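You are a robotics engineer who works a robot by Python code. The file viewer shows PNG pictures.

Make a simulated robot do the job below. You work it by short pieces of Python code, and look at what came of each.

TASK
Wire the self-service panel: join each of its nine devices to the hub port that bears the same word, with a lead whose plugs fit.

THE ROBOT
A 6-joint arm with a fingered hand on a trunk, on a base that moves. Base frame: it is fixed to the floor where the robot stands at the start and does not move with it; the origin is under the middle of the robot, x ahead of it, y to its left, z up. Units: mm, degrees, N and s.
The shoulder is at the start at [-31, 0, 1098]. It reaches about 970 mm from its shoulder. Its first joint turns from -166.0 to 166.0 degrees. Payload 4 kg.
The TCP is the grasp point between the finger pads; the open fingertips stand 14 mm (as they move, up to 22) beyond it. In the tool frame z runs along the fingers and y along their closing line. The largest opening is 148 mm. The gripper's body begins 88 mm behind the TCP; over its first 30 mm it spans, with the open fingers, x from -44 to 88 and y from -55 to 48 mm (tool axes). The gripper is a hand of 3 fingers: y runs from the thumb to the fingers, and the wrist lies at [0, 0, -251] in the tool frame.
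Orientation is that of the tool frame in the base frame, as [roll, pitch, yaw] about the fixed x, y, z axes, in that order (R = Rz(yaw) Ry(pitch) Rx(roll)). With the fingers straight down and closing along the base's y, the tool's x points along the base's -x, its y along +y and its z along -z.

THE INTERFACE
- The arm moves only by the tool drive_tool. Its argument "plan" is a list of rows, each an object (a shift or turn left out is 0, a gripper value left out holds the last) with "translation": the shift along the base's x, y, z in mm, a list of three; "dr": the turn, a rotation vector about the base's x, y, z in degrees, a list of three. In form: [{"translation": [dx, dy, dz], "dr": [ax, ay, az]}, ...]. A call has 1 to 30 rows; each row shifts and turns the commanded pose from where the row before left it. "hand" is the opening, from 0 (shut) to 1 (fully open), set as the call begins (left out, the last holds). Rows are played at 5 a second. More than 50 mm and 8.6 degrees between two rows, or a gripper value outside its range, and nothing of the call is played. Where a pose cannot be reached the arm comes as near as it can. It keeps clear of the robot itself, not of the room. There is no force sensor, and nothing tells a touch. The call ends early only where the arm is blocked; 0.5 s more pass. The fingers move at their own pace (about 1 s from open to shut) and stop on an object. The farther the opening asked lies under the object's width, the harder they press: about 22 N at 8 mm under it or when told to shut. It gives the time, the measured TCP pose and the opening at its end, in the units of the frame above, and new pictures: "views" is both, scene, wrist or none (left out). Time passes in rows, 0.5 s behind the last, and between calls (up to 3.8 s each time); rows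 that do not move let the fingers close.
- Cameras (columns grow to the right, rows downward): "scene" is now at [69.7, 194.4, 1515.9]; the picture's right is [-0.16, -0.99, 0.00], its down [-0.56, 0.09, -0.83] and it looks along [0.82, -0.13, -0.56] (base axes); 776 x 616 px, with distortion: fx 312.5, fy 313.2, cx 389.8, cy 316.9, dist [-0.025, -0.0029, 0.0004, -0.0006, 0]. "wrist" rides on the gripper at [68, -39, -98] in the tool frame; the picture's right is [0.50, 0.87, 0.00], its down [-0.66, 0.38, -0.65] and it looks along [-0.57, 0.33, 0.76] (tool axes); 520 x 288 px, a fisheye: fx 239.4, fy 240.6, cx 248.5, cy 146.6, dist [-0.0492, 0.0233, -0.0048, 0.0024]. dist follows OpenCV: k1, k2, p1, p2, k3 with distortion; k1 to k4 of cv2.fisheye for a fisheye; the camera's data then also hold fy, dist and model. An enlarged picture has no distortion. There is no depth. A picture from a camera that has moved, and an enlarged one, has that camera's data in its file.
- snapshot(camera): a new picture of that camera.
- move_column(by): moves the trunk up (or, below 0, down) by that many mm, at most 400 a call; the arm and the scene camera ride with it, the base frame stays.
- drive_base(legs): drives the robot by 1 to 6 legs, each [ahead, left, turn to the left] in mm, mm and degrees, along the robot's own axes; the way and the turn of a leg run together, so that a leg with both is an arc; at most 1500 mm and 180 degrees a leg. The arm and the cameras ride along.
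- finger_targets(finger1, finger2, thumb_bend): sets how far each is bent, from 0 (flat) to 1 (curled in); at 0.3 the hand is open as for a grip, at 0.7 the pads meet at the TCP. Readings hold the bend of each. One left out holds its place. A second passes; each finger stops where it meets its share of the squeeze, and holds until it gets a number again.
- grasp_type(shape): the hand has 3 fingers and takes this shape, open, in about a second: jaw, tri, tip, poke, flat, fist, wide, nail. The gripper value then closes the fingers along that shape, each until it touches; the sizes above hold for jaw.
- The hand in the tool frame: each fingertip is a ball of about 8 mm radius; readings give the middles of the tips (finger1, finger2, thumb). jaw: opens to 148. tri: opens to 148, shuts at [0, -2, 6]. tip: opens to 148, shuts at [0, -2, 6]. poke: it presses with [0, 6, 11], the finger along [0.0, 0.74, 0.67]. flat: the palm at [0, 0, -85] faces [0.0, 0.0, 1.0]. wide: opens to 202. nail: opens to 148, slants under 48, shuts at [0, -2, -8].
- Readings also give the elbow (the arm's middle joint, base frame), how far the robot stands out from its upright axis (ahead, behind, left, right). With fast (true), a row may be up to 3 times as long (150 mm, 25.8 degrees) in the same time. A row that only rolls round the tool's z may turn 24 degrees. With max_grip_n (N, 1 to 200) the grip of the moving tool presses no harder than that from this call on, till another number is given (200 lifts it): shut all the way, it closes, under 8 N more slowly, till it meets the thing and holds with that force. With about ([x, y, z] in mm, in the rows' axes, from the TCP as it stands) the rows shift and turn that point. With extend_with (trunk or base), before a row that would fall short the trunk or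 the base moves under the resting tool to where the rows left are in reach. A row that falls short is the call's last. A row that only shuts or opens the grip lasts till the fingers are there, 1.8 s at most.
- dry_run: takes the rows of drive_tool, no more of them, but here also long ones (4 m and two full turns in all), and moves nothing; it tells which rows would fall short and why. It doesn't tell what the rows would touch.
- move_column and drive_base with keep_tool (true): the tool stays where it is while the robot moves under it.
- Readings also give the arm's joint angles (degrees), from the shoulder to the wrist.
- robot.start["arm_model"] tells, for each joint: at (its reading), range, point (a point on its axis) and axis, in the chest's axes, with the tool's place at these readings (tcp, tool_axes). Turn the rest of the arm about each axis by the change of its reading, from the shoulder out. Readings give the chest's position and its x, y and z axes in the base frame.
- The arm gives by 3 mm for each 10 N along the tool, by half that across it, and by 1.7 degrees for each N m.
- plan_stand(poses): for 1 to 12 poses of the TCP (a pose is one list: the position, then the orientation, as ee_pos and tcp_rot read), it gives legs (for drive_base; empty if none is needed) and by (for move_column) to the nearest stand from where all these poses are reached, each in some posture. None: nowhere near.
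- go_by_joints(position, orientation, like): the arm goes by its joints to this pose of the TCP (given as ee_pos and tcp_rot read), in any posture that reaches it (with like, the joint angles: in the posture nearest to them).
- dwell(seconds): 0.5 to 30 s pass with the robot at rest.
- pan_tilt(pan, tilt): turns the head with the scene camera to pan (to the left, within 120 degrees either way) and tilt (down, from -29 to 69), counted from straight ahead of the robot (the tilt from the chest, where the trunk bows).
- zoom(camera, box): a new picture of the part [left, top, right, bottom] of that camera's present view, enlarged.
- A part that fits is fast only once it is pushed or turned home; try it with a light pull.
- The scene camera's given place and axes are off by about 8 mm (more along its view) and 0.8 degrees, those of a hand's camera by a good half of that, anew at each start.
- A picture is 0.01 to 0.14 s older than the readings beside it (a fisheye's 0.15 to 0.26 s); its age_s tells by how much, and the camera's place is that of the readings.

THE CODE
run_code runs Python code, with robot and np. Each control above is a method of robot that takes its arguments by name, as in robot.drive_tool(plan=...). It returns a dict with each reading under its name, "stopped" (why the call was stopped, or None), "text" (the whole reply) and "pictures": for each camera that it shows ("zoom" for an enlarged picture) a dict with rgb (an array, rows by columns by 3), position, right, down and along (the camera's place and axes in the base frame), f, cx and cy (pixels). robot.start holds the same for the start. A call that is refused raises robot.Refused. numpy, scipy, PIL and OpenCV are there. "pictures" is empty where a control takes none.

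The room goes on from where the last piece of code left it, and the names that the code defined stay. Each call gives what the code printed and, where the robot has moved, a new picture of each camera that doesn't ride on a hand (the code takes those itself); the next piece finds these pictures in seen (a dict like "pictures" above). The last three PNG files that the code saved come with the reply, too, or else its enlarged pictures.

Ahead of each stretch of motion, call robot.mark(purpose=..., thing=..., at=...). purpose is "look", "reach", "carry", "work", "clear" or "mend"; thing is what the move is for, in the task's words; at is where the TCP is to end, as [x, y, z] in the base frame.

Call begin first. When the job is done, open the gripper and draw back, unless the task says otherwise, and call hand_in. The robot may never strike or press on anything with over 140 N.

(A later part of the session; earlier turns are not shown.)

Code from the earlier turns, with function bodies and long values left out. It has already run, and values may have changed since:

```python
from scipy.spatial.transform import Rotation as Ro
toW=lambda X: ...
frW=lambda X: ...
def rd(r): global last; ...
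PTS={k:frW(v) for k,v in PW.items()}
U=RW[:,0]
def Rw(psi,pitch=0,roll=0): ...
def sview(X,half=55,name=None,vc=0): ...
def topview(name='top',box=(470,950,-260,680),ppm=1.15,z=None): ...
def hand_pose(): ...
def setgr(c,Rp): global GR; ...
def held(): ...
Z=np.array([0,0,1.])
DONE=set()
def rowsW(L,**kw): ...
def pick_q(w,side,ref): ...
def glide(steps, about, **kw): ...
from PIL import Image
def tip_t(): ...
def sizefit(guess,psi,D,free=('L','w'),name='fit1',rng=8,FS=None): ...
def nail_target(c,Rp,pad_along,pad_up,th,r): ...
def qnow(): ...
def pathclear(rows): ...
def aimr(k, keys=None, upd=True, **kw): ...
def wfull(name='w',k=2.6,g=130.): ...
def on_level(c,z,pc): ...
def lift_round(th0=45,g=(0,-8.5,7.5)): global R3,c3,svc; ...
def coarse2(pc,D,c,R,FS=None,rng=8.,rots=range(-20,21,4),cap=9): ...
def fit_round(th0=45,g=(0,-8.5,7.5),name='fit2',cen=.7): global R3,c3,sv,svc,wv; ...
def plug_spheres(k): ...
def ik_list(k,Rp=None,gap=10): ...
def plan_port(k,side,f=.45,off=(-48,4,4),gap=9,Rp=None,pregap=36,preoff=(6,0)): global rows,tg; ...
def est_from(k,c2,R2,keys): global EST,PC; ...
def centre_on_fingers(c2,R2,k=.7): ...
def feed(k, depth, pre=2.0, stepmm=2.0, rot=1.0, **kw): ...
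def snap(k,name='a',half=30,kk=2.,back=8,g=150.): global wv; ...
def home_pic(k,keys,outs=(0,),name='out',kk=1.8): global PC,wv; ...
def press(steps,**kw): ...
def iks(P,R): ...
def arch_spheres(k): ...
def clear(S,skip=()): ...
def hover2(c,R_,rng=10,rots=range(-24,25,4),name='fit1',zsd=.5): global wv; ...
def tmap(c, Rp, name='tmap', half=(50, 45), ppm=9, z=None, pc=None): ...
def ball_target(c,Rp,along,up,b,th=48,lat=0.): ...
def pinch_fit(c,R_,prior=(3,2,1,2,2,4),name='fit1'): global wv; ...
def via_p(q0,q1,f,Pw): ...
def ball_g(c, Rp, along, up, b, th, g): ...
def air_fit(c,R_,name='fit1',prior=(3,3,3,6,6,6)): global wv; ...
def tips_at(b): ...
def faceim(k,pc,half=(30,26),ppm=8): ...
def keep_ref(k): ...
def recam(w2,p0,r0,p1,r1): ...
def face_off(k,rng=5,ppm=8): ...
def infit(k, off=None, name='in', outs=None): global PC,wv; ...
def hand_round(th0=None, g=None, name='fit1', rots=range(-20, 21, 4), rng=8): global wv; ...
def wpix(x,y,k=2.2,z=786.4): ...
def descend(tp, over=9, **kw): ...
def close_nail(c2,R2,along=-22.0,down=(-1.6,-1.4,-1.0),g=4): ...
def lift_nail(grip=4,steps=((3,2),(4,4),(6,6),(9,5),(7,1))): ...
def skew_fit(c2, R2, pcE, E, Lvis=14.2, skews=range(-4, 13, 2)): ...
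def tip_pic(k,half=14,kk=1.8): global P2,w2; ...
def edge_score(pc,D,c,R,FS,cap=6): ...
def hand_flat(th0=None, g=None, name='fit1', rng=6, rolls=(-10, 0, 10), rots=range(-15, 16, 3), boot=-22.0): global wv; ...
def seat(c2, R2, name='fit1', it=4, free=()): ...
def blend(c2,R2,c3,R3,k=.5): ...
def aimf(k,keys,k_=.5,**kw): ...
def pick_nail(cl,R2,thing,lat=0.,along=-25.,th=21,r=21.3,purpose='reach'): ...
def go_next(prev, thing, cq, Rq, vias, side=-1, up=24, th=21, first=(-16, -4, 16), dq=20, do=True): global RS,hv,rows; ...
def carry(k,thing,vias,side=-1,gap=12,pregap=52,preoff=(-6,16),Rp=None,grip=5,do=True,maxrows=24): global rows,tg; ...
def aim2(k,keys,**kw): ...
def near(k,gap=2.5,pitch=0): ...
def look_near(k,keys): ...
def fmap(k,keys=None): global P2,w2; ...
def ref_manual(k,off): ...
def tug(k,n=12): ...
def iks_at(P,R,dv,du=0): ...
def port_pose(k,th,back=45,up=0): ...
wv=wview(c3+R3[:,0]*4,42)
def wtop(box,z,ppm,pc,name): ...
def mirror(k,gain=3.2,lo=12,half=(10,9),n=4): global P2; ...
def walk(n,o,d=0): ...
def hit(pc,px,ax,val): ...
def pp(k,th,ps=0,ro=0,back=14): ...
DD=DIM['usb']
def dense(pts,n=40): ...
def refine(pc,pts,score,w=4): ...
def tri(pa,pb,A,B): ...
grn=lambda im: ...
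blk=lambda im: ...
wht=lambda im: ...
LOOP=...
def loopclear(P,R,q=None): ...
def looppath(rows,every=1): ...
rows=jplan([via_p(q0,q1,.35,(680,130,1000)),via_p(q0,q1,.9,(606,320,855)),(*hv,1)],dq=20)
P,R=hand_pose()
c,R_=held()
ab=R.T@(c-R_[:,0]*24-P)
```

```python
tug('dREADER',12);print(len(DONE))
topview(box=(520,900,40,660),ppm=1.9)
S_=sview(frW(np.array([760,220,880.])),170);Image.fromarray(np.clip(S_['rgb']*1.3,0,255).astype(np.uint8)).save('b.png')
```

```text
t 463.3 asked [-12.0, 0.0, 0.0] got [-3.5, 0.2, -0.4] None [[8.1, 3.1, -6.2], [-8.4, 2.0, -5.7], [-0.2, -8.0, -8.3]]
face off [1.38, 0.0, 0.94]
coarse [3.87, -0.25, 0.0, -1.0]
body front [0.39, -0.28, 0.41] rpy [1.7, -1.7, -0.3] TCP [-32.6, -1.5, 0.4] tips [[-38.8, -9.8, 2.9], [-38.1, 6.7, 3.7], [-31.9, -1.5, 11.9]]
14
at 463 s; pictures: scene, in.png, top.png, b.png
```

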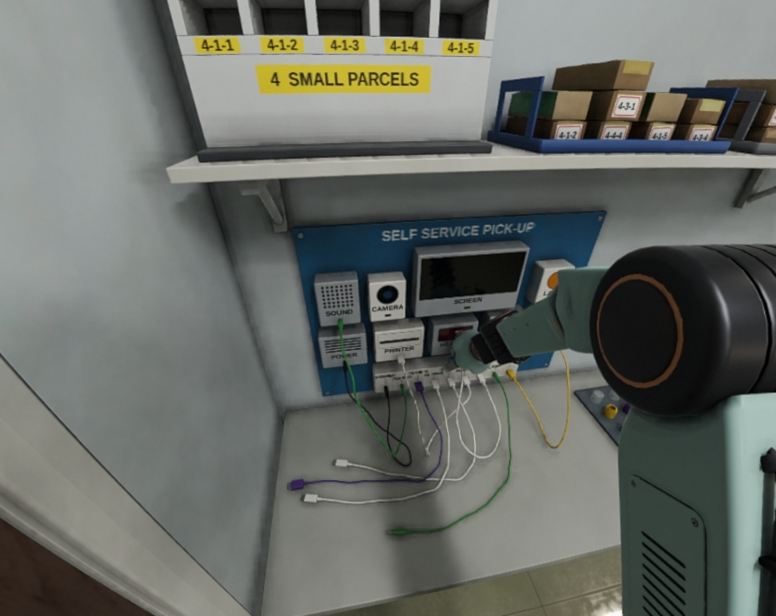

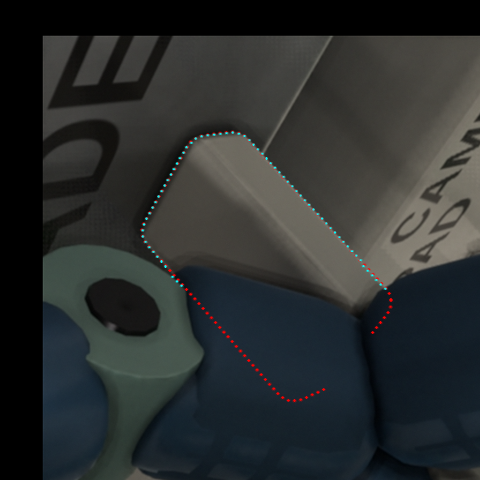

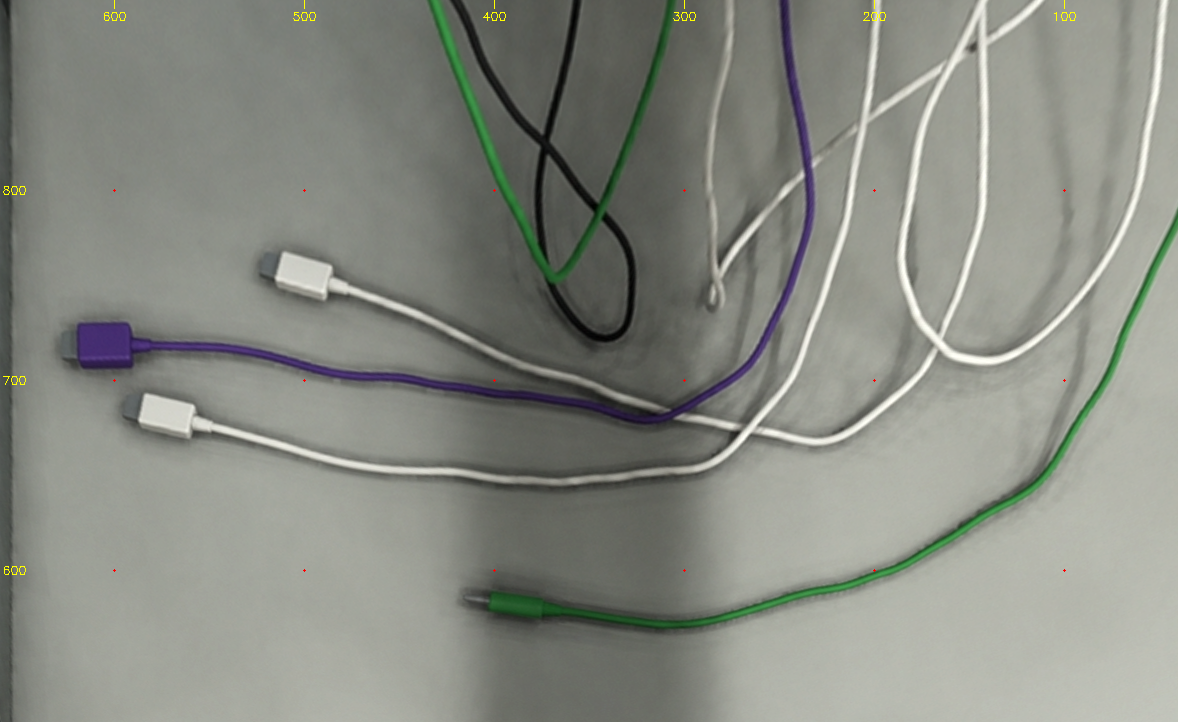

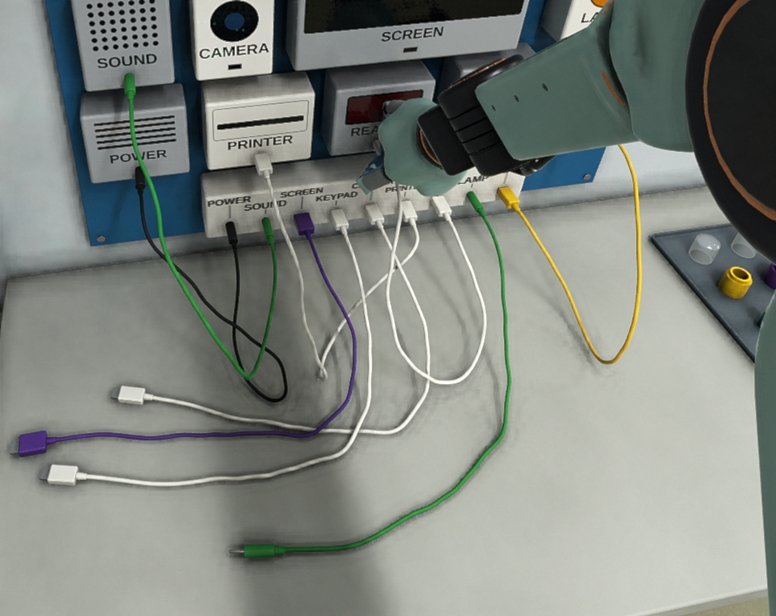

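```python
cw,Rw3,_=sizefit((681,572),76,DD,free=())
LOOP['white4']=dense([(850,192,994),(800,194,978),(755,205,930),(715,212,870),(690,195,820),(685,160,795),(715,115,800),(760,100,845),(810,102,880),(850,103,889)],60)
VI=[(.12,(770,195,1045)),(.5,(590,330,975)),(.85,(605,505,865))]
go_next('white lead at the READER device','white KEYPAD lead, left plug',cw,Rw3,VI,side=1,first=(-16,0,16),do=False);RS=(21,21,21);print(pathclear(rows));looppath(rows)
for up,th in ((4,21),(30,39)):
    t=nail_target(cw,Rw3,-28,up,th,21.3);print(th,loopclear(*t,pick_q(t,1,qnow())))
```

```text
fit c [680.26, 571.6, 783.42] rpy [-0.0, 0.0, 76.7] {} n [138] sd [0.04, 0.05, 0.05, 0.27, 0.14, 0.25]
rows 17 max 43 7.6 clear {'low': 5.0, 'up': 25.7, 'table': 20.6, 'plugs': 2.0, 'arch': 21.7} q [[10, 21, 106, 65, 10, 109], [10, 17, 109, 65, 10, 109], [12, 6, 121, 62, 11, 107], [-2, -5, 143, 54, 14, 99], [-23, 23, 124, 46, 18, 92], [-25, 39, 105, 42, 19, 89]]
path [[855, 192, 995], [807, 191, 1036], [731, 215, 1032], [666, 263, 1003], [602, 314, 978], [586, 376, 963], [591, 447, 921], [607, 507, 863], [661, 550, 814]]
dry: every row is in reach
{'hub': 65.2, 'low': 5.6, 'up': 21.1, 'wall': 54.1, 'shelf': 182.7, 'table': 19.6, 'lwall': 60.3, 'tray': 384.0, 'strip': 445.4, 'tab': 450.7, 'plugs': 8.2, 'arch': 21.3}
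   0 [840, 191, 1010] {'white4': (14, 'f2')}
   16 [677, 559, 804] {'green': (21, 'wrist')}
21 {'green': (15, 'wrist', [716, 436, 1009]), 'black': (86, 'body3', [780, 440, 947]), 'white1': (149, 'wrist', [764, 315, 944]), 'white4': (241, 'wrist', [743, 208, 914])}
39 {'green': (1, 'body3', [688, 412, 965]), 'black': (64, 'cam', [783, 444, 951]), 'white1': (111, 'wrist', [760, 314, 938]), 'white4': (187, 'wrist', [738, 209, 907])}
at 463 s; pictures: scene, fit1.png
```

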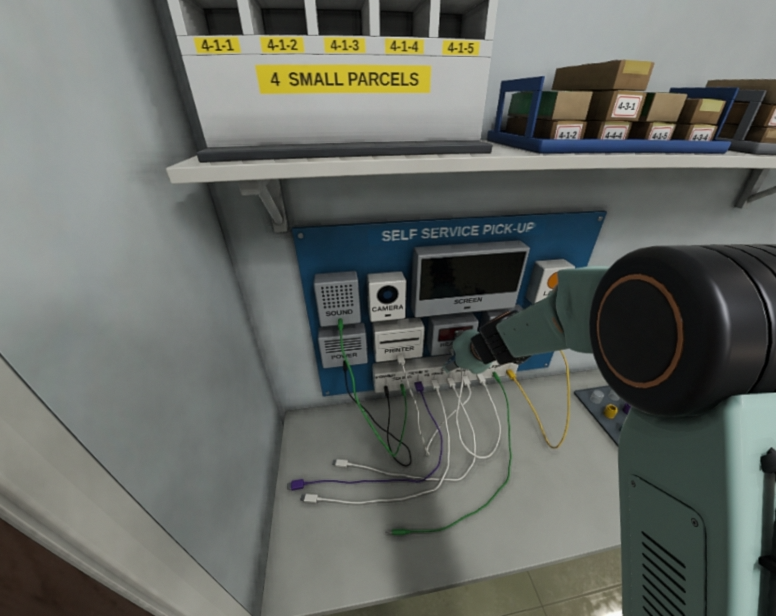

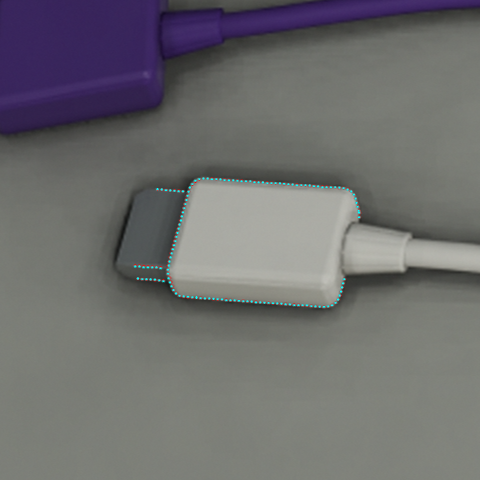

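```python
go_next('white lead at the READER device','white KEYPAD lead, left plug',cw,Rw3,VI,side=1,first=(-16,0,16))
c2,R2=hover2(cw,Rw3,zsd=1.5);cl=on_level(c2,783.4,wv);print(toW(cl));tmap(cl,R2)
```

```text
rows 17 max 43 7.6 clear {'low': 5.0, 'up': 25.7, 'table': 20.6, 'plugs': 2.0, 'arch': 21.7} q [[10, 21, 106, 65, 10, 109], [10, 17, 109, 65, 10, 109], [12, 6, 121, 62, 11, 107], [-2, -5, 143, 54, 14, 99], [-23, 23, 124, 46, 18, 92], [-25, 39, 105, 42, 19, 89]]
path [[855, 192, 995], [807, 191, 1036], [731, 215, 1032], [666, 263, 1003], [602, 314, 978], [586, 376, 963], [591, 447, 921], [607, 507, 863], [661, 550, 814]]
dry: every row is in reach
t 465.1 at [ 762.79  196.02 1044.5 ] q [ 12.   5. 121.  61.  11. 108.] bend [0.72, 0.72, 0.59]
t 468.8 at [675.26 556.33 803.9 ] err [-2.07 -2.92  0.13] [-0.15, 0.24, -0.58] q [-25.  39. 106.  42.  19.  90.] bend [0.68, 0.68, 0.56]
fit c [679.41, 571.83, 783.61] rpy [0.3, -0.0, 76.7] {} n [135] sd [0.12, 0.1, 0.26, 0.45, 0.47, 0.31]
tips in plug [[-29.3, -17.8, 22.9], [-28.0, 20.0, 22.9]] seen - expected [-0.8, 0.2, 0.2]
[679.3  571.88 783.4 ]
at 469 s; pictures: scene, fit1.png, tmap.png
```

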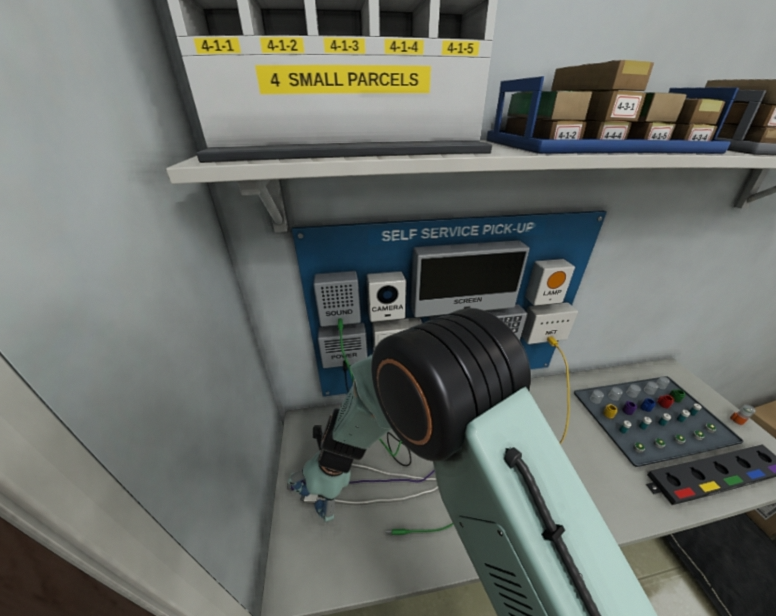

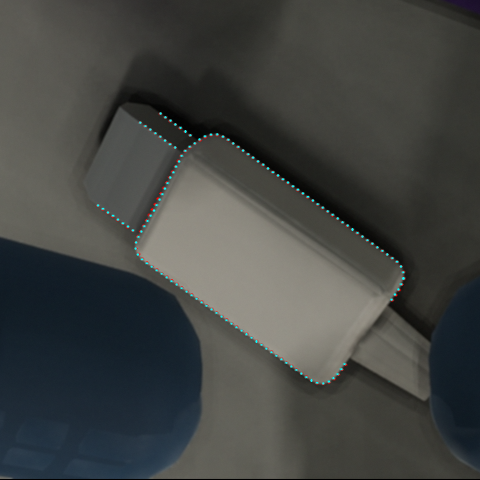

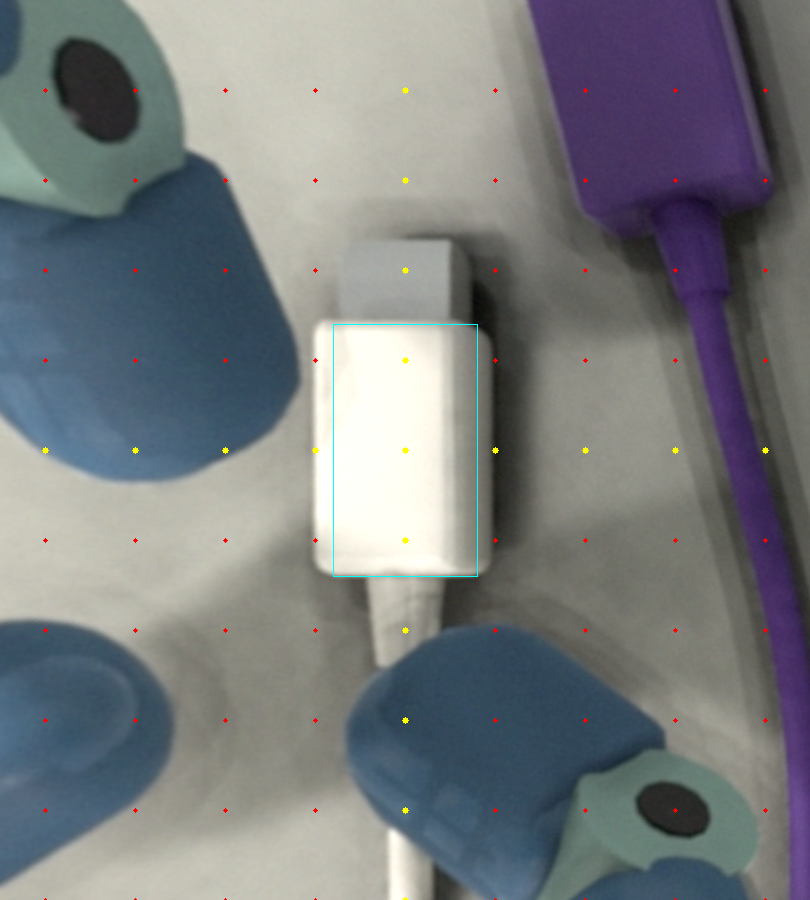

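```python
def pick2(cl,R2,thing,lat=0.,along=-28.6,th=21,r=21.3,bias=0.,up=4.1):
    # as pick_nail, but what is left of the offset is taken out while the nails touch down
    tp=nail_target(cl+R2[:,1]*lat,R2,along+bias,up,th,r);robot.mark(purpose='reach',thing=thing,at=tp[0].round().tolist())
    descend(tp,over=9,hand=round((r-8)/74,3));c2,R2=hover2(cl,R2,rng=6,rots=range(-6,7,3),zsd=1.5,name=None)
    P,R=hand_pose();m=((tip_t()[:2]@R.T+P-c2)@R2).mean(0);assert abs(m[0]-along)<5 and abs(m[1]-lat)<4 and abs(m[2]-up)<3.5,m
    y=toW(R2@np.array([along-m[0],-m[1],0]));dz=np.clip(m[2]-up-.8,-1,1.5)
    rowsW([y*.6+[0,0,-1.5-dz],y*.3+[0,0,-2.1],y*.1+[0,0,-1.4]]+[(0,0,0)]*3,hand=0,max_grip_n=4);print(tip_t().tolist(),toW(hand_pose()[0]))
    return pinch_fit(c2,R2,name='fit0')
c4,R4=pick2(cl,R2,'white KEYPAD lead, left plug',bias=-1)
```

```text
t 469.7 at [675.7, 556.7, 784.7] left [-0.3, -1.1, -0.9] None
fit c [678.8, 572.26, 781.76] rpy [0.1, -0.0, 76.7] {} n [89] sd [0.14, 0.11, 0.26, 0.48, 0.47, 0.36]
tips in plug [[-29.6, -19.5, 6.4], [-29.0, 18.3, 6.6]] seen - expected [-0.5, 0.4, -1.6]
t 471.2 None [0.74, 0.74, 0.6]
[[8.9, 5.3, -8.1], [-7.4, 5.6, -8.3], [-0.2, -13.3, -9.9]] [674.92 556.42 781.97]
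fit c [677.7, 571.27, 781.78] rpy [-0.2, -0.5, 76.6] {} n [75] sd [0.3, 0.3, 0.66, 1.41, 1.41, 0.84]
tips in plug [[-22.9, -9.7, 6.0], [-23.3, 6.6, 6.1]] th_eff 20.7 skew 0.4
at 471 s; pictures: scene, fit0.png
```

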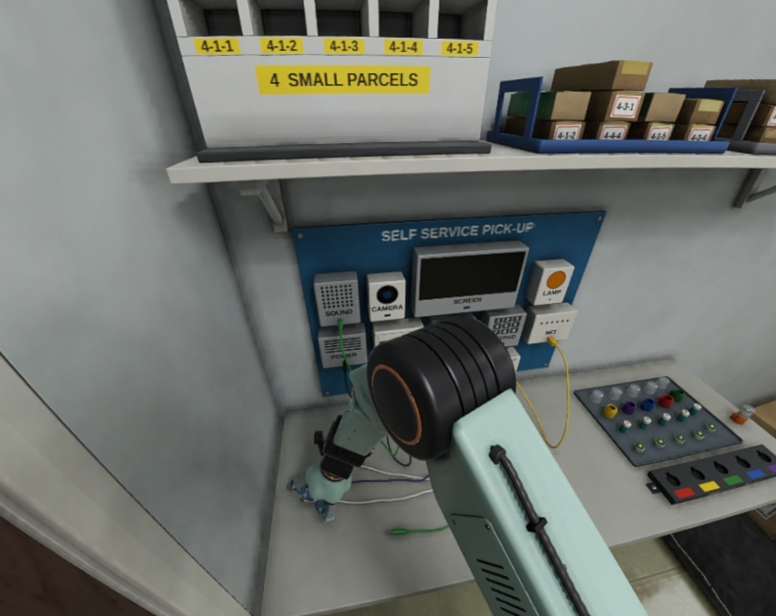

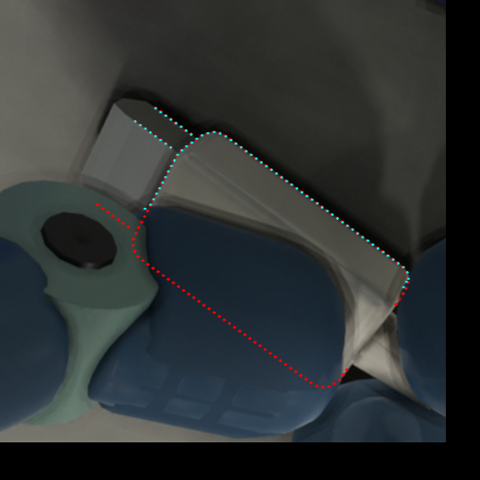

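```python
def lift2(du=(0,0,-3,-8,-12),steps=((3,2),(4,4),(6,6),(9,5),(7,1)),grip=4):
    P,R=hand_pose();ax=R[:,0];ax=ax*np.sign((Ro.from_rotvec(ax*.01).apply(R[:,2])-R[:,2])[2])
    r=rd(robot.drive_tool(plan=[{'translation':(Z*z+U*d).tolist(),'dr':(ax*a).tolist()} for (z,a),d in zip(steps,du)],about=[0,5,-6],max_grip_n=grip));print(r['time_s'],r['fingertips'],toW(r['ee_pos']))
lift2();RS=(9,9,12)
c2,R2=hand_flat(27,(0,-14,7),name='fit0');c3,R3=seat(c2,R2,name=None);setgr(*blend(c2,R2,c3,R3));print(toW(held()[0]))
KEYS=['dKEYPAD'];VI=[(.06,(615,535,835)),(.25,(565,430,900)),(.55,(560,250,975)),(.85,(660,75,1010))]
carry('dKEYPAD','white KEYPAD lead, left plug',VI,side=1,gap=15,Rp=Rw(0,0),do=False);looppath(rows)
```

```text
472.7 [[9.2, 3.4, -7.8], [-7.4, 2.7, -8.1], [-0.4, -11.7, -9.3]] [652.58 557.04 806.4 ]
fit c [653.06, 576.72, 804.55] rpy [1.9, -8.5, 77.6] {} n [87] sd [0.24, 0.45, 0.6, 1.3, 1.26, 0.93]
score 4.97 in tool [-3.36, -14.66, 12.9] th_eff 30.3 skew -0.7 roll 2.3 tips in plug [[-26.2, -11.9, 9.2], [-25.5, 4.7, 9.2], [-13.8, -2.1, 17.8]]
fit c [656.0, 572.29, 810.24] rpy [0.6, -7.0, 77.6] {} n [79] sd [0.08, 0.18, 0.21, 1.26, 1.44, 0.99]
seated: in tool [0.53, -15.38, 6.2] th_eff 31.8 skew -0.7 roll 0.9 tips in plug [[-23.4, -8.3, 2.1], [-22.8, 8.3, 2.5], [-11.3, 1.3, 11.2]] score 4.05
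[654.53 574.5  807.39]
rows 19 max 44 7.8 clear {'low': 20.2, 'up': 37.3, 'table': 19.8} q [[-19, 39, 117, 103, 30, 23], [-18, 32, 125, 99, 30, 30], [-7, 14, 140, 86, 29, 49], [19, -7, 147, 66, 27, 81], [32, 4, 125, 45, 26, 112], [26, 19, 102, 35, 25, 128], [23, 25, 96, 31, 25, 133]]
path [[653, 557, 806], [607, 527, 843], [570, 459, 883], [569, 384, 928], [570, 305, 966], [560, 232, 974], [599, 154, 988], [649, 85, 1007], [727, 50, 1018], [814, 51, 1004]]
dry: every row is in reach
[([644, 589, 823], [3, -7, 77]), ([598, 534, 866], [8, -4, 70]), ([585, 457, 905], [11, -1, 58]), ([599, 375, 948], [8, 0, 44]), ([599, 288, 974], [7, 2, 29]), ([616, 203, 976], [6, 5, 15]), ([663, 124, 994], [4, 5, 6]), ([725, 62, 1012], [1, 3, 0]), ([812, 50, 1014], [0, 0, 0]), ([873, 57, 994], [0, 0, 0])]
{'hub': 70.9, 'low': 20.3, 'up': 37.3, 'wall': 68.8, 'shelf': 173.6, 'table': 23.7, 'lwall': 89.1, 'tray': 282.8, 'strip': 322.2, 'tab': 331.7, 'plugs': 86.9, 'arch': 53.8}
at 473 s; pictures: scene, fit0.png
```

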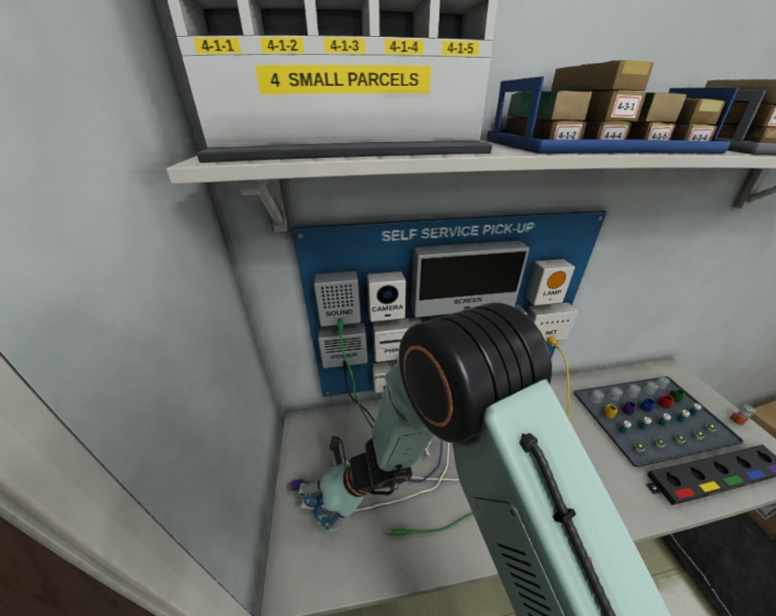

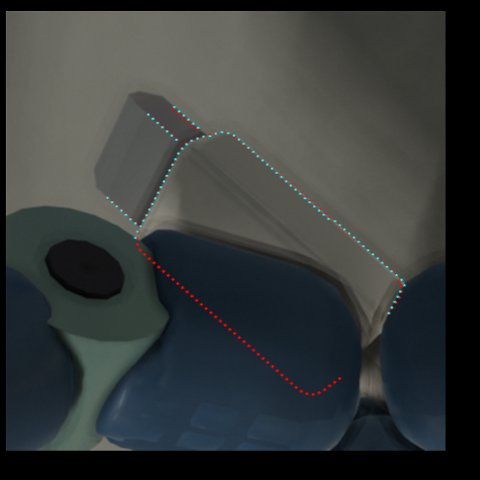

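```python
setgr(*blend(c2,R2,c3,R3,.75))
VI=[(.06,(615,535,838)),(.27,(575,435,915)),(.57,(595,255,985)),(.86,(675,80,1012))]
carry('dKEYPAD','white KEYPAD lead, left plug',VI,side=1,gap=15,Rp=Rw(0,0),do=False);looppath(rows)
carry('dKEYPAD','white KEYPAD lead, left plug',VI,side=1,gap=15,Rp=Rw(0,0),grip=5.5)
c4,R4=aim2('dKEYPAD',KEYS);keep_ref('dKEYPAD');snap('dKEYPAD','a',half=40,back=14)
```

```text
rows 18 max 45 8.0 clear {'low': 19.9, 'up': 38.2, 'table': 19.8} q [[-19, 39, 117, 103, 30, 23], [-18, 32, 125, 99, 30, 29], [-8, 12, 139, 85, 29, 51], [16, -4, 142, 65, 27, 82], [30, 5, 123, 46, 26, 112], [26, 19, 102, 37, 25, 126], [23, 25, 96, 33, 25, 132]]
path [[653, 557, 806], [608, 528, 847], [574, 462, 897], [589, 388, 944], [600, 306, 979], [597, 225, 984], [632, 143, 997], [685, 74, 1014], [771, 51, 1014], [833, 56, 993]]
dry: every row is in reach
[([645, 587, 825], [2, -7, 77]), ([600, 535, 877], [7, -4, 70]), ([599, 459, 924], [9, -2, 58]), ([625, 376, 965], [6, -1, 44]), ([632, 284, 986], [5, 1, 29]), ([651, 193, 988], [5, 4, 15]), ([694, 108, 1004], [2, 4, 4]), ([766, 58, 1017], [1, 2, 0]), ([854, 52, 1004], [0, 0, 0]), ([873, 57, 994], [0, 0, 0])]
{'hub': 69.2, 'low': 20.0, 'up': 38.3, 'wall': 68.5, 'shelf': 176.1, 'table': 24.0, 'lwall': 89.1, 'tray': 282.0, 'strip': 327.8, 'tab': 338.4, 'plugs': 85.4, 'arch': 53.8}
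rows 18 max 45 8.0 clear {'low': 19.9, 'up': 38.2, 'table': 19.8} q [[-19, 39, 117, 103, 30, 23], [-18, 32, 125, 99, 30, 29], [-8, 12, 139, 85, 29, 51], [16, -4, 142, 65, 27, 82], [30, 5, 123, 46, 26, 112], [26, 19, 102, 37, 25, 126], [23, 25, 96, 33, 25, 132]]
path [[653, 557, 806], [608, 528, 847], [574, 462, 897], [589, 388, 944], [600, 306, 979], [597, 225, 984], [632, 143, 997], [685, 74, 1014], [771, 51, 1014], [833, 56, 993]]
dry: every row is in reach
t 476.8 at [832.01  55.42 992.2 ] err [-1.38 -0.89 -0.48] [0.27, -0.27, 0.31] q [ 24.  25.  96.  34.  25. 130.] bend [0.74, 0.74, 0.62]
[[7.8, 2.2, -7.3], [-8.4, 3.0, -8.0], [0.5, -9.8, -9.6]]
fit c [851.37, 56.74, 993.56] rpy [-1.0, -5.2, -1.3] {} n [82] sd [0.52, 0.48, 0.88, 0.96, 1.27, 0.82]
score 5.15 in tool [-1.0, -17.05, 8.4] th_eff 26.6 skew 0.9 roll -0.1 tips in plug [[-24.1, -9.2, 5.4], [-25.4, 7.0, 5.7], [-14.5, -1.7, 12.8]]
ports [('dKEYPAD', 44)] corr [0.59, -0.71, -0.17, 0.21, 0.1, 0.2] bias -0.18 rms 0.33
tip - port [-13.78, -1.37, 0.54] rpy [-1.2, -5.1, -1.5]
fit c [850.53, 55.67, 995.23] rpy [-2.0, -4.6, -1.3] {} n [81] sd [0.12, 0.1, 0.19, 0.91, 1.23, 0.87]
seated: in tool [0.1, -17.21, 6.56] th_eff 27.2 skew 0.9 roll -1.1 tips in plug [[-23.5, -8.1, 3.3], [-24.8, 8.1, 3.9], [-14.0, -0.8, 11.0]] score 5.15
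ports [('dKEYPAD', 44)] corr [0.56, -0.71, -0.17, 0.21, 0.12, 0.19] bias -0.21 rms 0.34
tip - port [-14.6, -2.43, 1.97] rpy [-2.2, -4.5, -1.5]
ports [('dKEYPAD', 44)] corr [0.57, -0.7, -0.15, 0.21, 0.11, 0.2] bias -0.19 rms 0.3
tip - port [-14.18, -1.89, 1.25] rpy [-1.7, -4.8, -1.5]
at 477 s; pictures: scene, fit0.png, a.png
```

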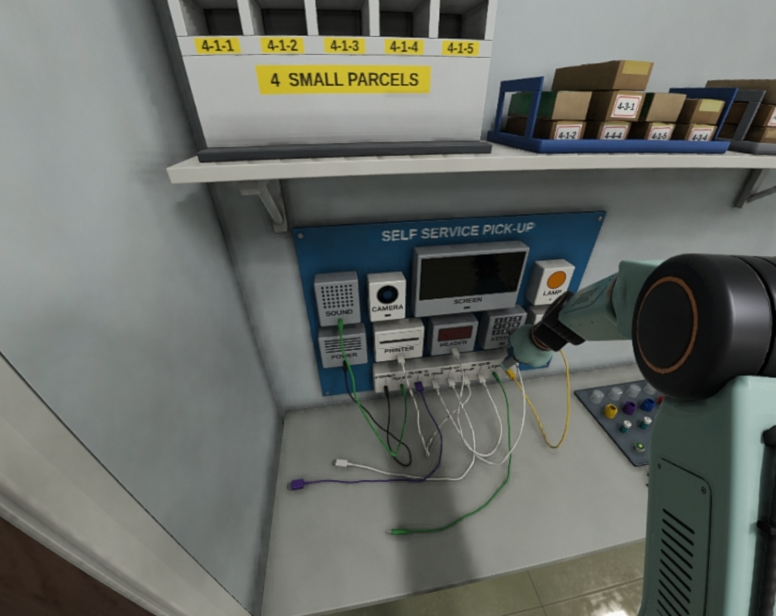

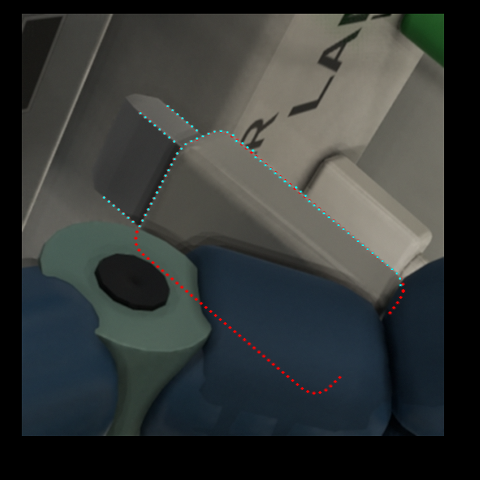

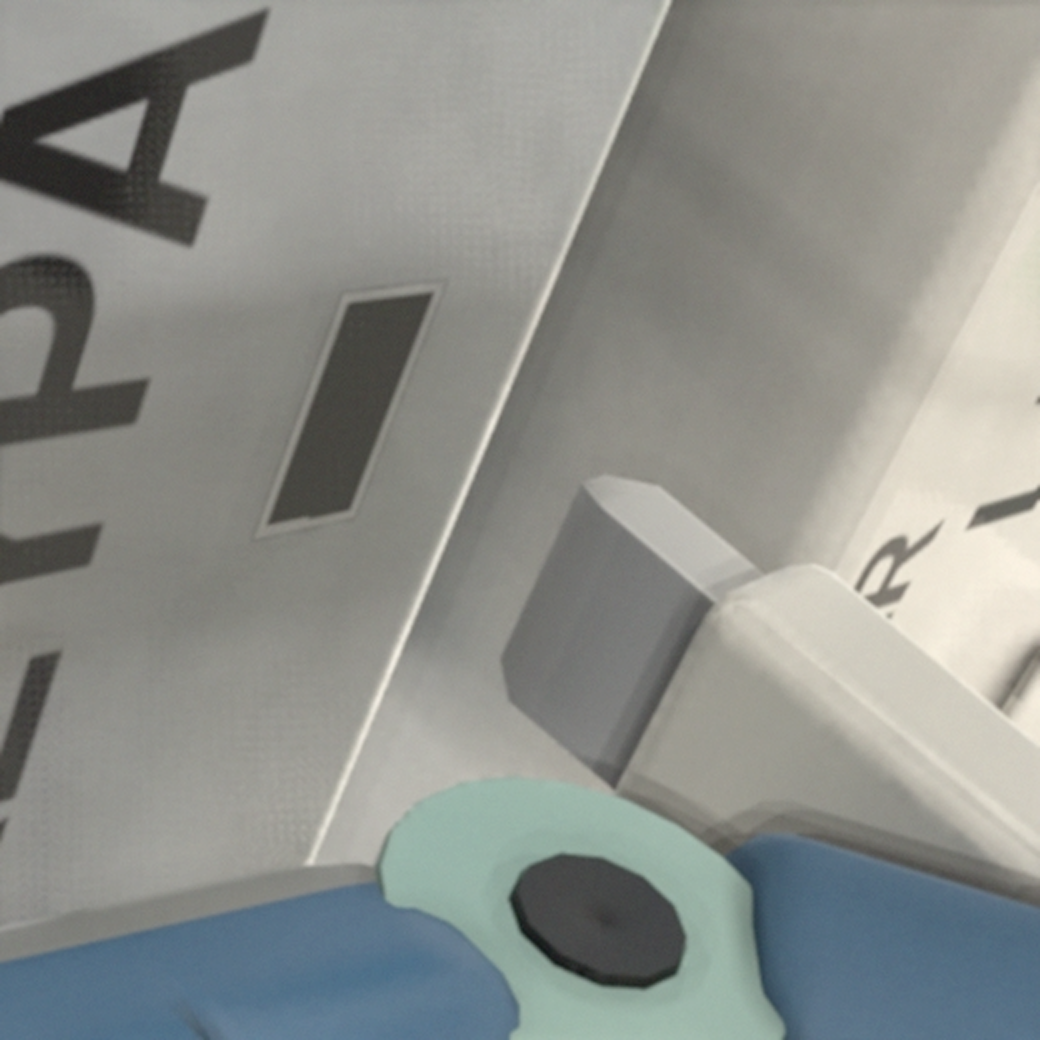

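```python
near('dKEYPAD',gap=2.8,pitch=-3.5);c4,R4=look_near('dKEYPAD',KEYS);mirror('dKEYPAD',half=(11,9));print(qnow())
```

```text
t 477.8 asked [11.3, 0.8, -0.3] [1.7, 1.3, 1.6] got [11.5, 1.1, -0.6] None [[7.8, 2.2, -7.3], [-8.4, 3.0, -8.0], [0.5, -9.8, -9.6]]
fit c [862.3, 57.58, 993.72] rpy [-0.5, -4.7, -0.3] {} n [81] sd [0.49, 0.52, 0.88, 0.97, 1.34, 0.9]
score 5.14 in tool [-0.27, -17.11, 7.22] th_eff 26.0 skew 1.4 roll -1.0 tips in plug [[-23.5, -8.7, 4.4], [-24.9, 7.4, 5.0], [-13.9, -1.3, 11.9]]
fit c [861.94, 57.06, 994.49] rpy [-0.8, -4.0, -0.0] {} n [81] sd [0.12, 0.1, 0.19, 0.93, 1.23, 0.9]
seated: in tool [0.24, -17.2, 6.36] th_eff 26.7 skew 1.2 roll -1.3 tips in plug [[-23.3, -8.1, 3.3], [-24.7, 8.0, 4.0], [-13.8, -0.8, 10.9]] score 5.33
ports [('dKEYPAD', 29)] corr [0.24, -1.0, -0.24, 0.3, 0.02, 0.14] bias -0.1 rms 0.23
tip - port [-2.29, -0.4, 0.94] rpy [-0.8, -4.4, -0.4]
per mm of gap [1.27, -1.7] model end on map [2.51, -2.95]
{'hub': 62.9, 'low': 9.8, 'up': 34.6, 'wall': 58.3, 'shelf': 180.1, 'table': 207.7, 'lwall': 557.6, 'tray': 280.1, 'strip': 356.7, 'tab': 374.9, 'plugs': 84.6, 'arch': 82.0}
face off [2.12, -0.5, 0.91] per mm [1.24, -1.69]
[ 23.96  26.71   0.    92.23  33.97  28.4  130.43]
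at 478 s; pictures: scene, fit0.png, face.png, a.png
```

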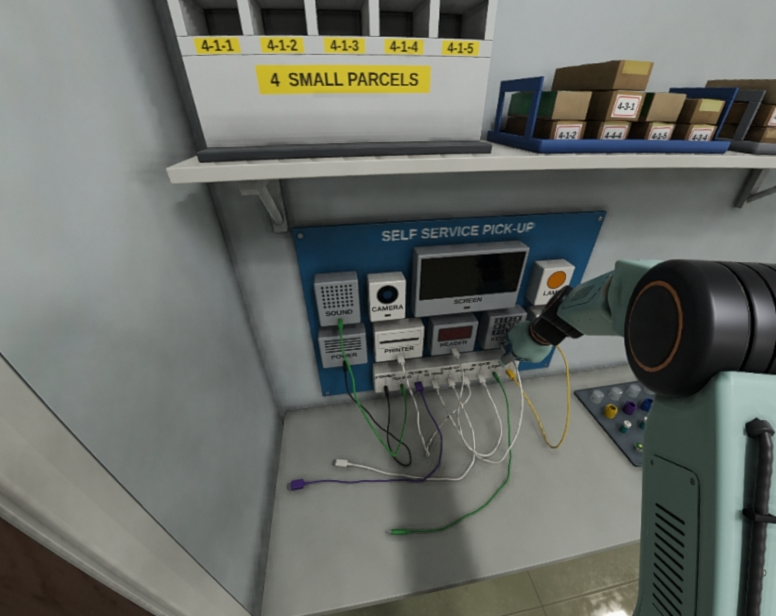

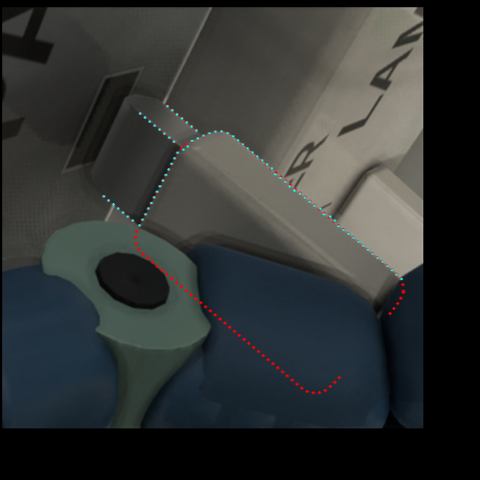

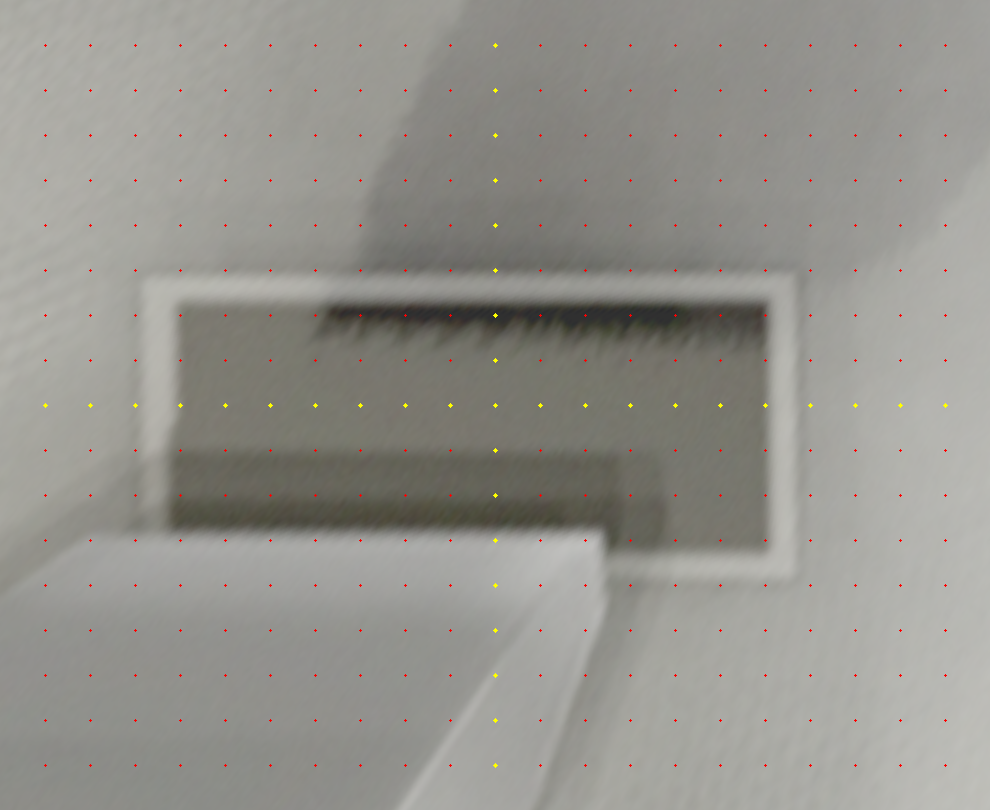

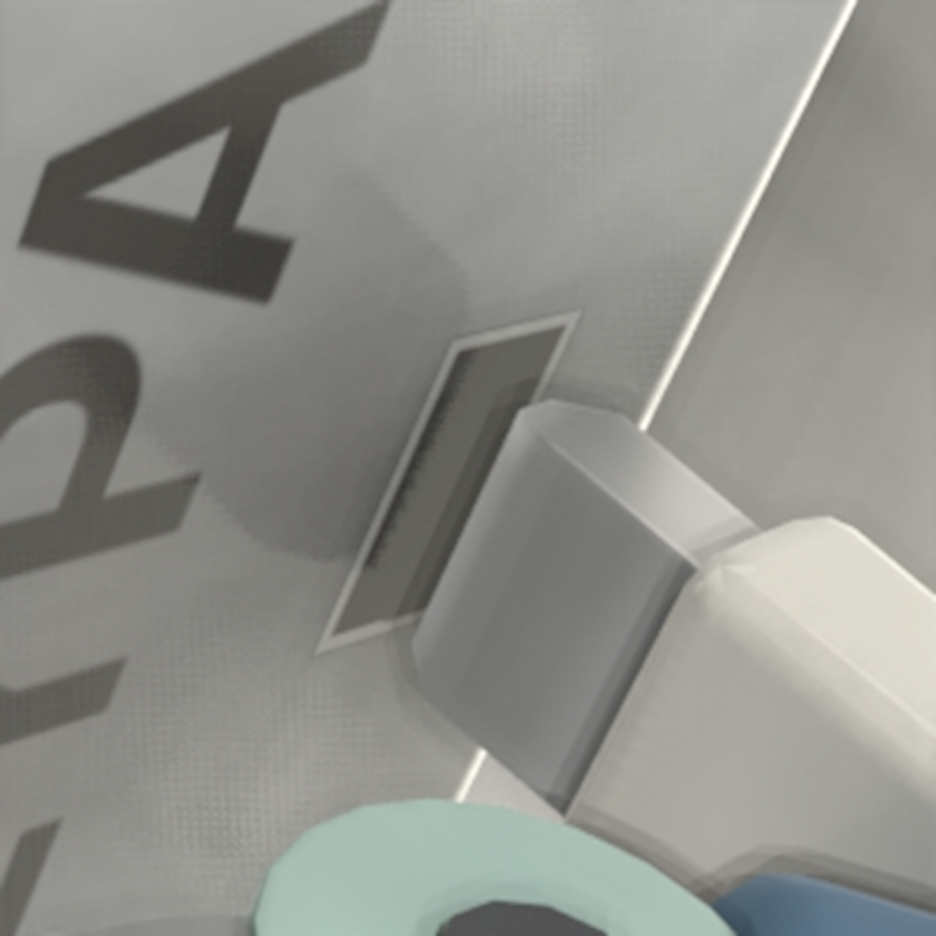

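```python
press([(1,-.5,.1),(2,0,.1),(2.3,0,.1)]);ci,Ri=infit('dKEYPAD',outs=np.arange(3.5,10,.25));snap('dKEYPAD','a')
```

```text
t 478.8 asked [5.3, -0.5, 0.3] got [5.5, -1.2, 0.1] None [[7.8, 2.2, -7.3], [-8.1, 2.7, -8.3], [0.7, -9.0, -9.7]]
face off [0.25, 0.62, 0.96]
coarse [3.21, 6.75, 1.0, -3.0]
body front [-6.88, -0.24, -0.49] rpy [0.1, -2.6, 0.5] TCP [-39.0, -1.2, -3.0] tips [[-44.4, -9.2, 2.1], [-45.7, 6.7, 2.8], [-36.2, -1.9, 9.9]]
at 479 s; pictures: scene, in.png, a.png
```

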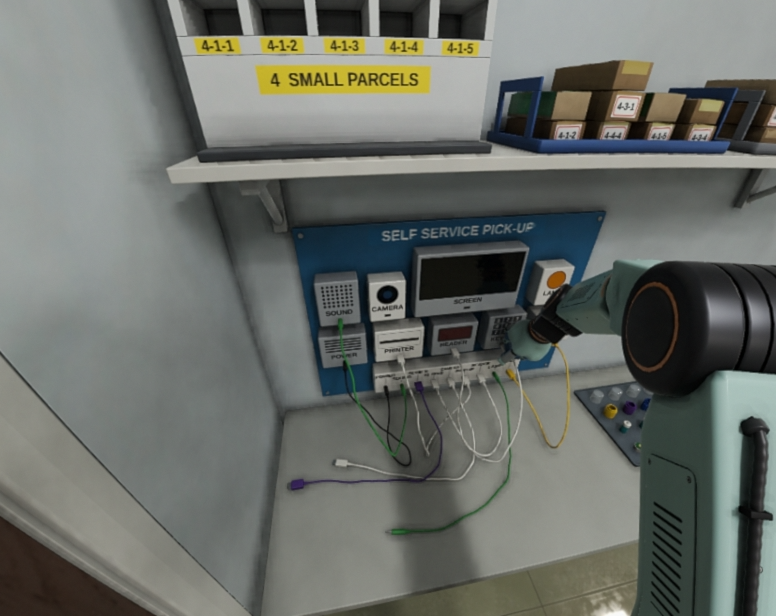

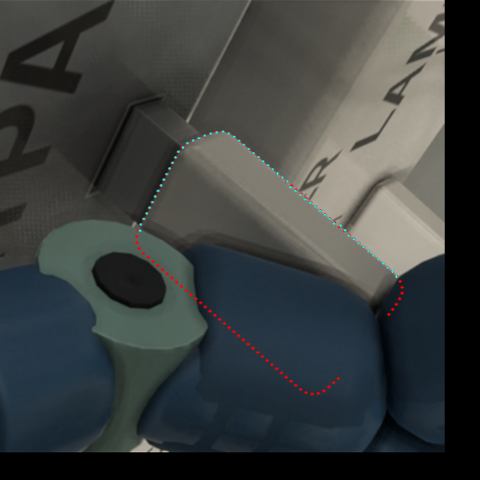

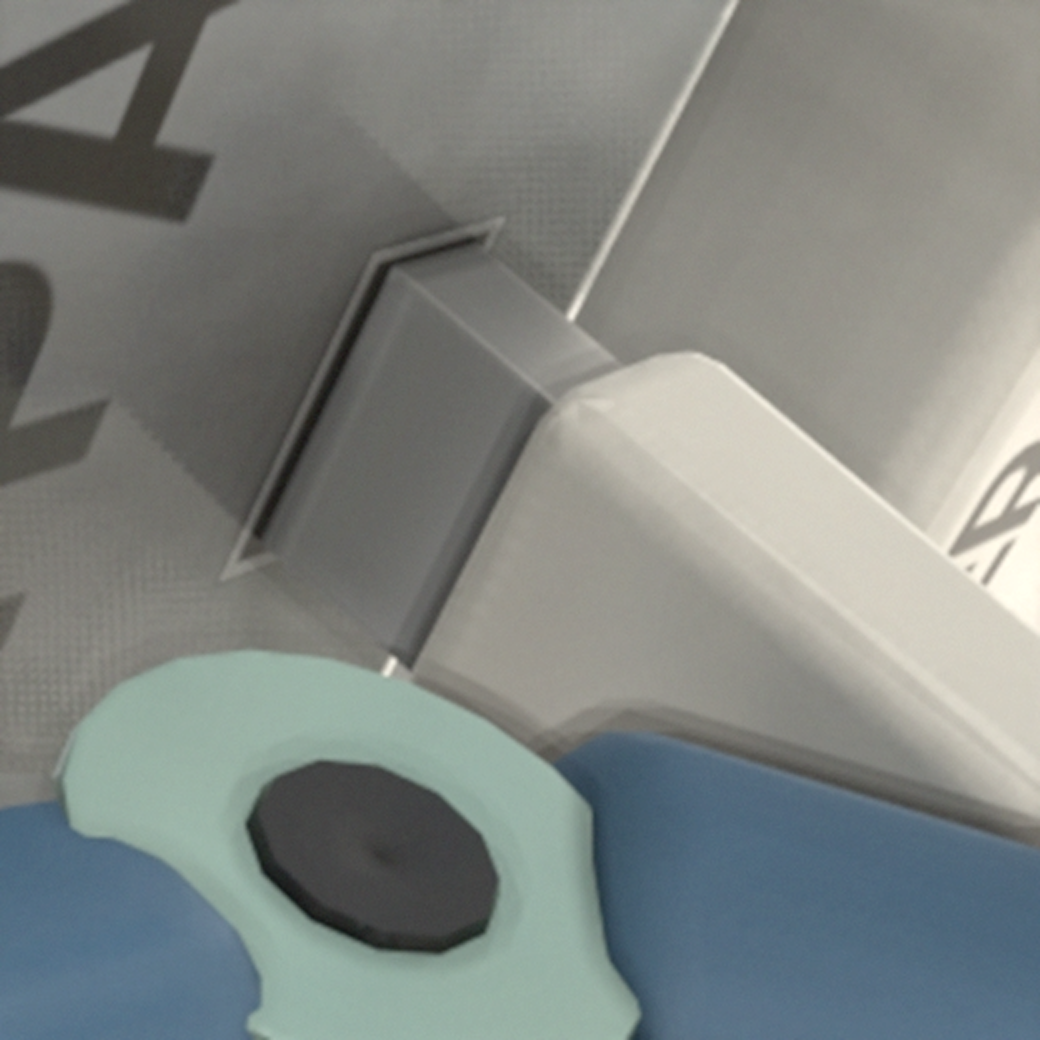

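```python
P,R=hand_pose();c,R_=held();ab=R.T@(c-R_[:,0]*24-P)
glide([((1.8,.2,1.3),(0,-4,0),2),((3,.1,.8),(0,-6,0),2)],ab,max_grip_n=10)
ci,Ri=infit('dKEYPAD',outs=np.arange(3,7,.25));print('rear',toW(ci-Ri[:,0]*24-PTS['dKEYPAD']))
```

```text
t 480.0 got [2.0, 0.3, 3.5] asked [4.9, 0.3, 3.1] None [0.74, 0.74, 0.88]
face off [0.62, 1.25, 0.94]
coarse [3.14, 4.75, -1.0, -4.0]
body front [-4.82, -0.17, -0.22] rpy [1.5, -3.3, -1.4] TCP [-37.1, -1.4, -0.0] tips [[-44.6, -9.7, 3.5], [-44.0, 5.8, 3.8], [-38.0, -1.6, 13.8]]
rear [-42.75   0.76  -2.39]
at 480 s; pictures: scene, in.png
```

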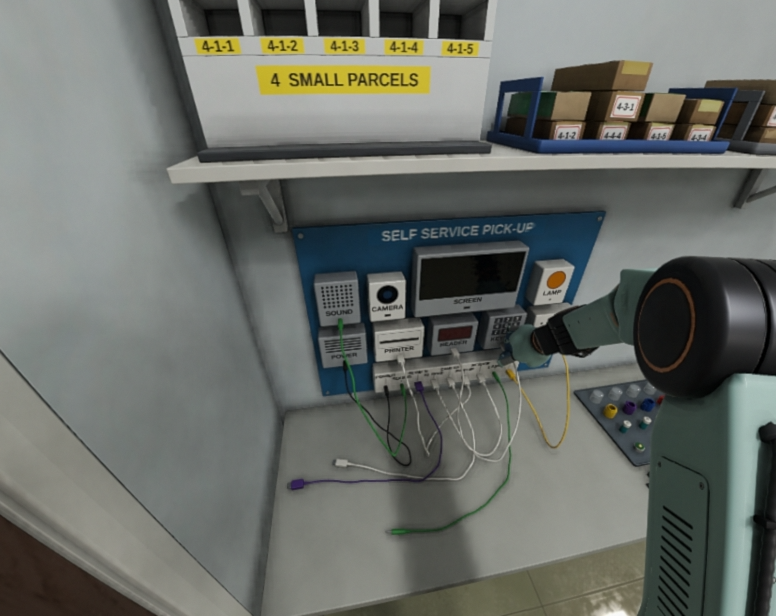

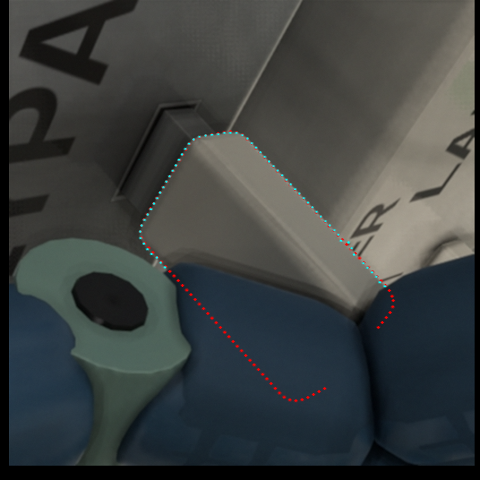

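```python
press([(1.8,.1,.5),(2.5,0,.3),(2.5,0,0),(2.4,0,0)],max_grip_n=20)
ci,Ri=infit('dKEYPAD',outs=np.arange(-1,5,.25));snap('dKEYPAD','a')
```

```text
t 481.0 asked [9.2, 0.1, 0.8] got [6.1, -0.7, 1.1] None [[8.4, 3.9, -7.4], [-8.1, 4.0, -6.9], [0.0, -6.3, -12.0]]
face off [-0.12, 1.12, 0.92]
coarse [3.84, -0.25, 0.0, 0.0]
body front [0.12, -0.27, 0.46] rpy [1.7, -0.9, -0.2] TCP [-31.1, -1.6, 1.5] tips [[-38.7, -10.1, 4.5], [-38.7, 6.4, 4.2], [-34.0, -1.7, 14.7]]
at 481 s; pictures: scene, in.png, a.png
```

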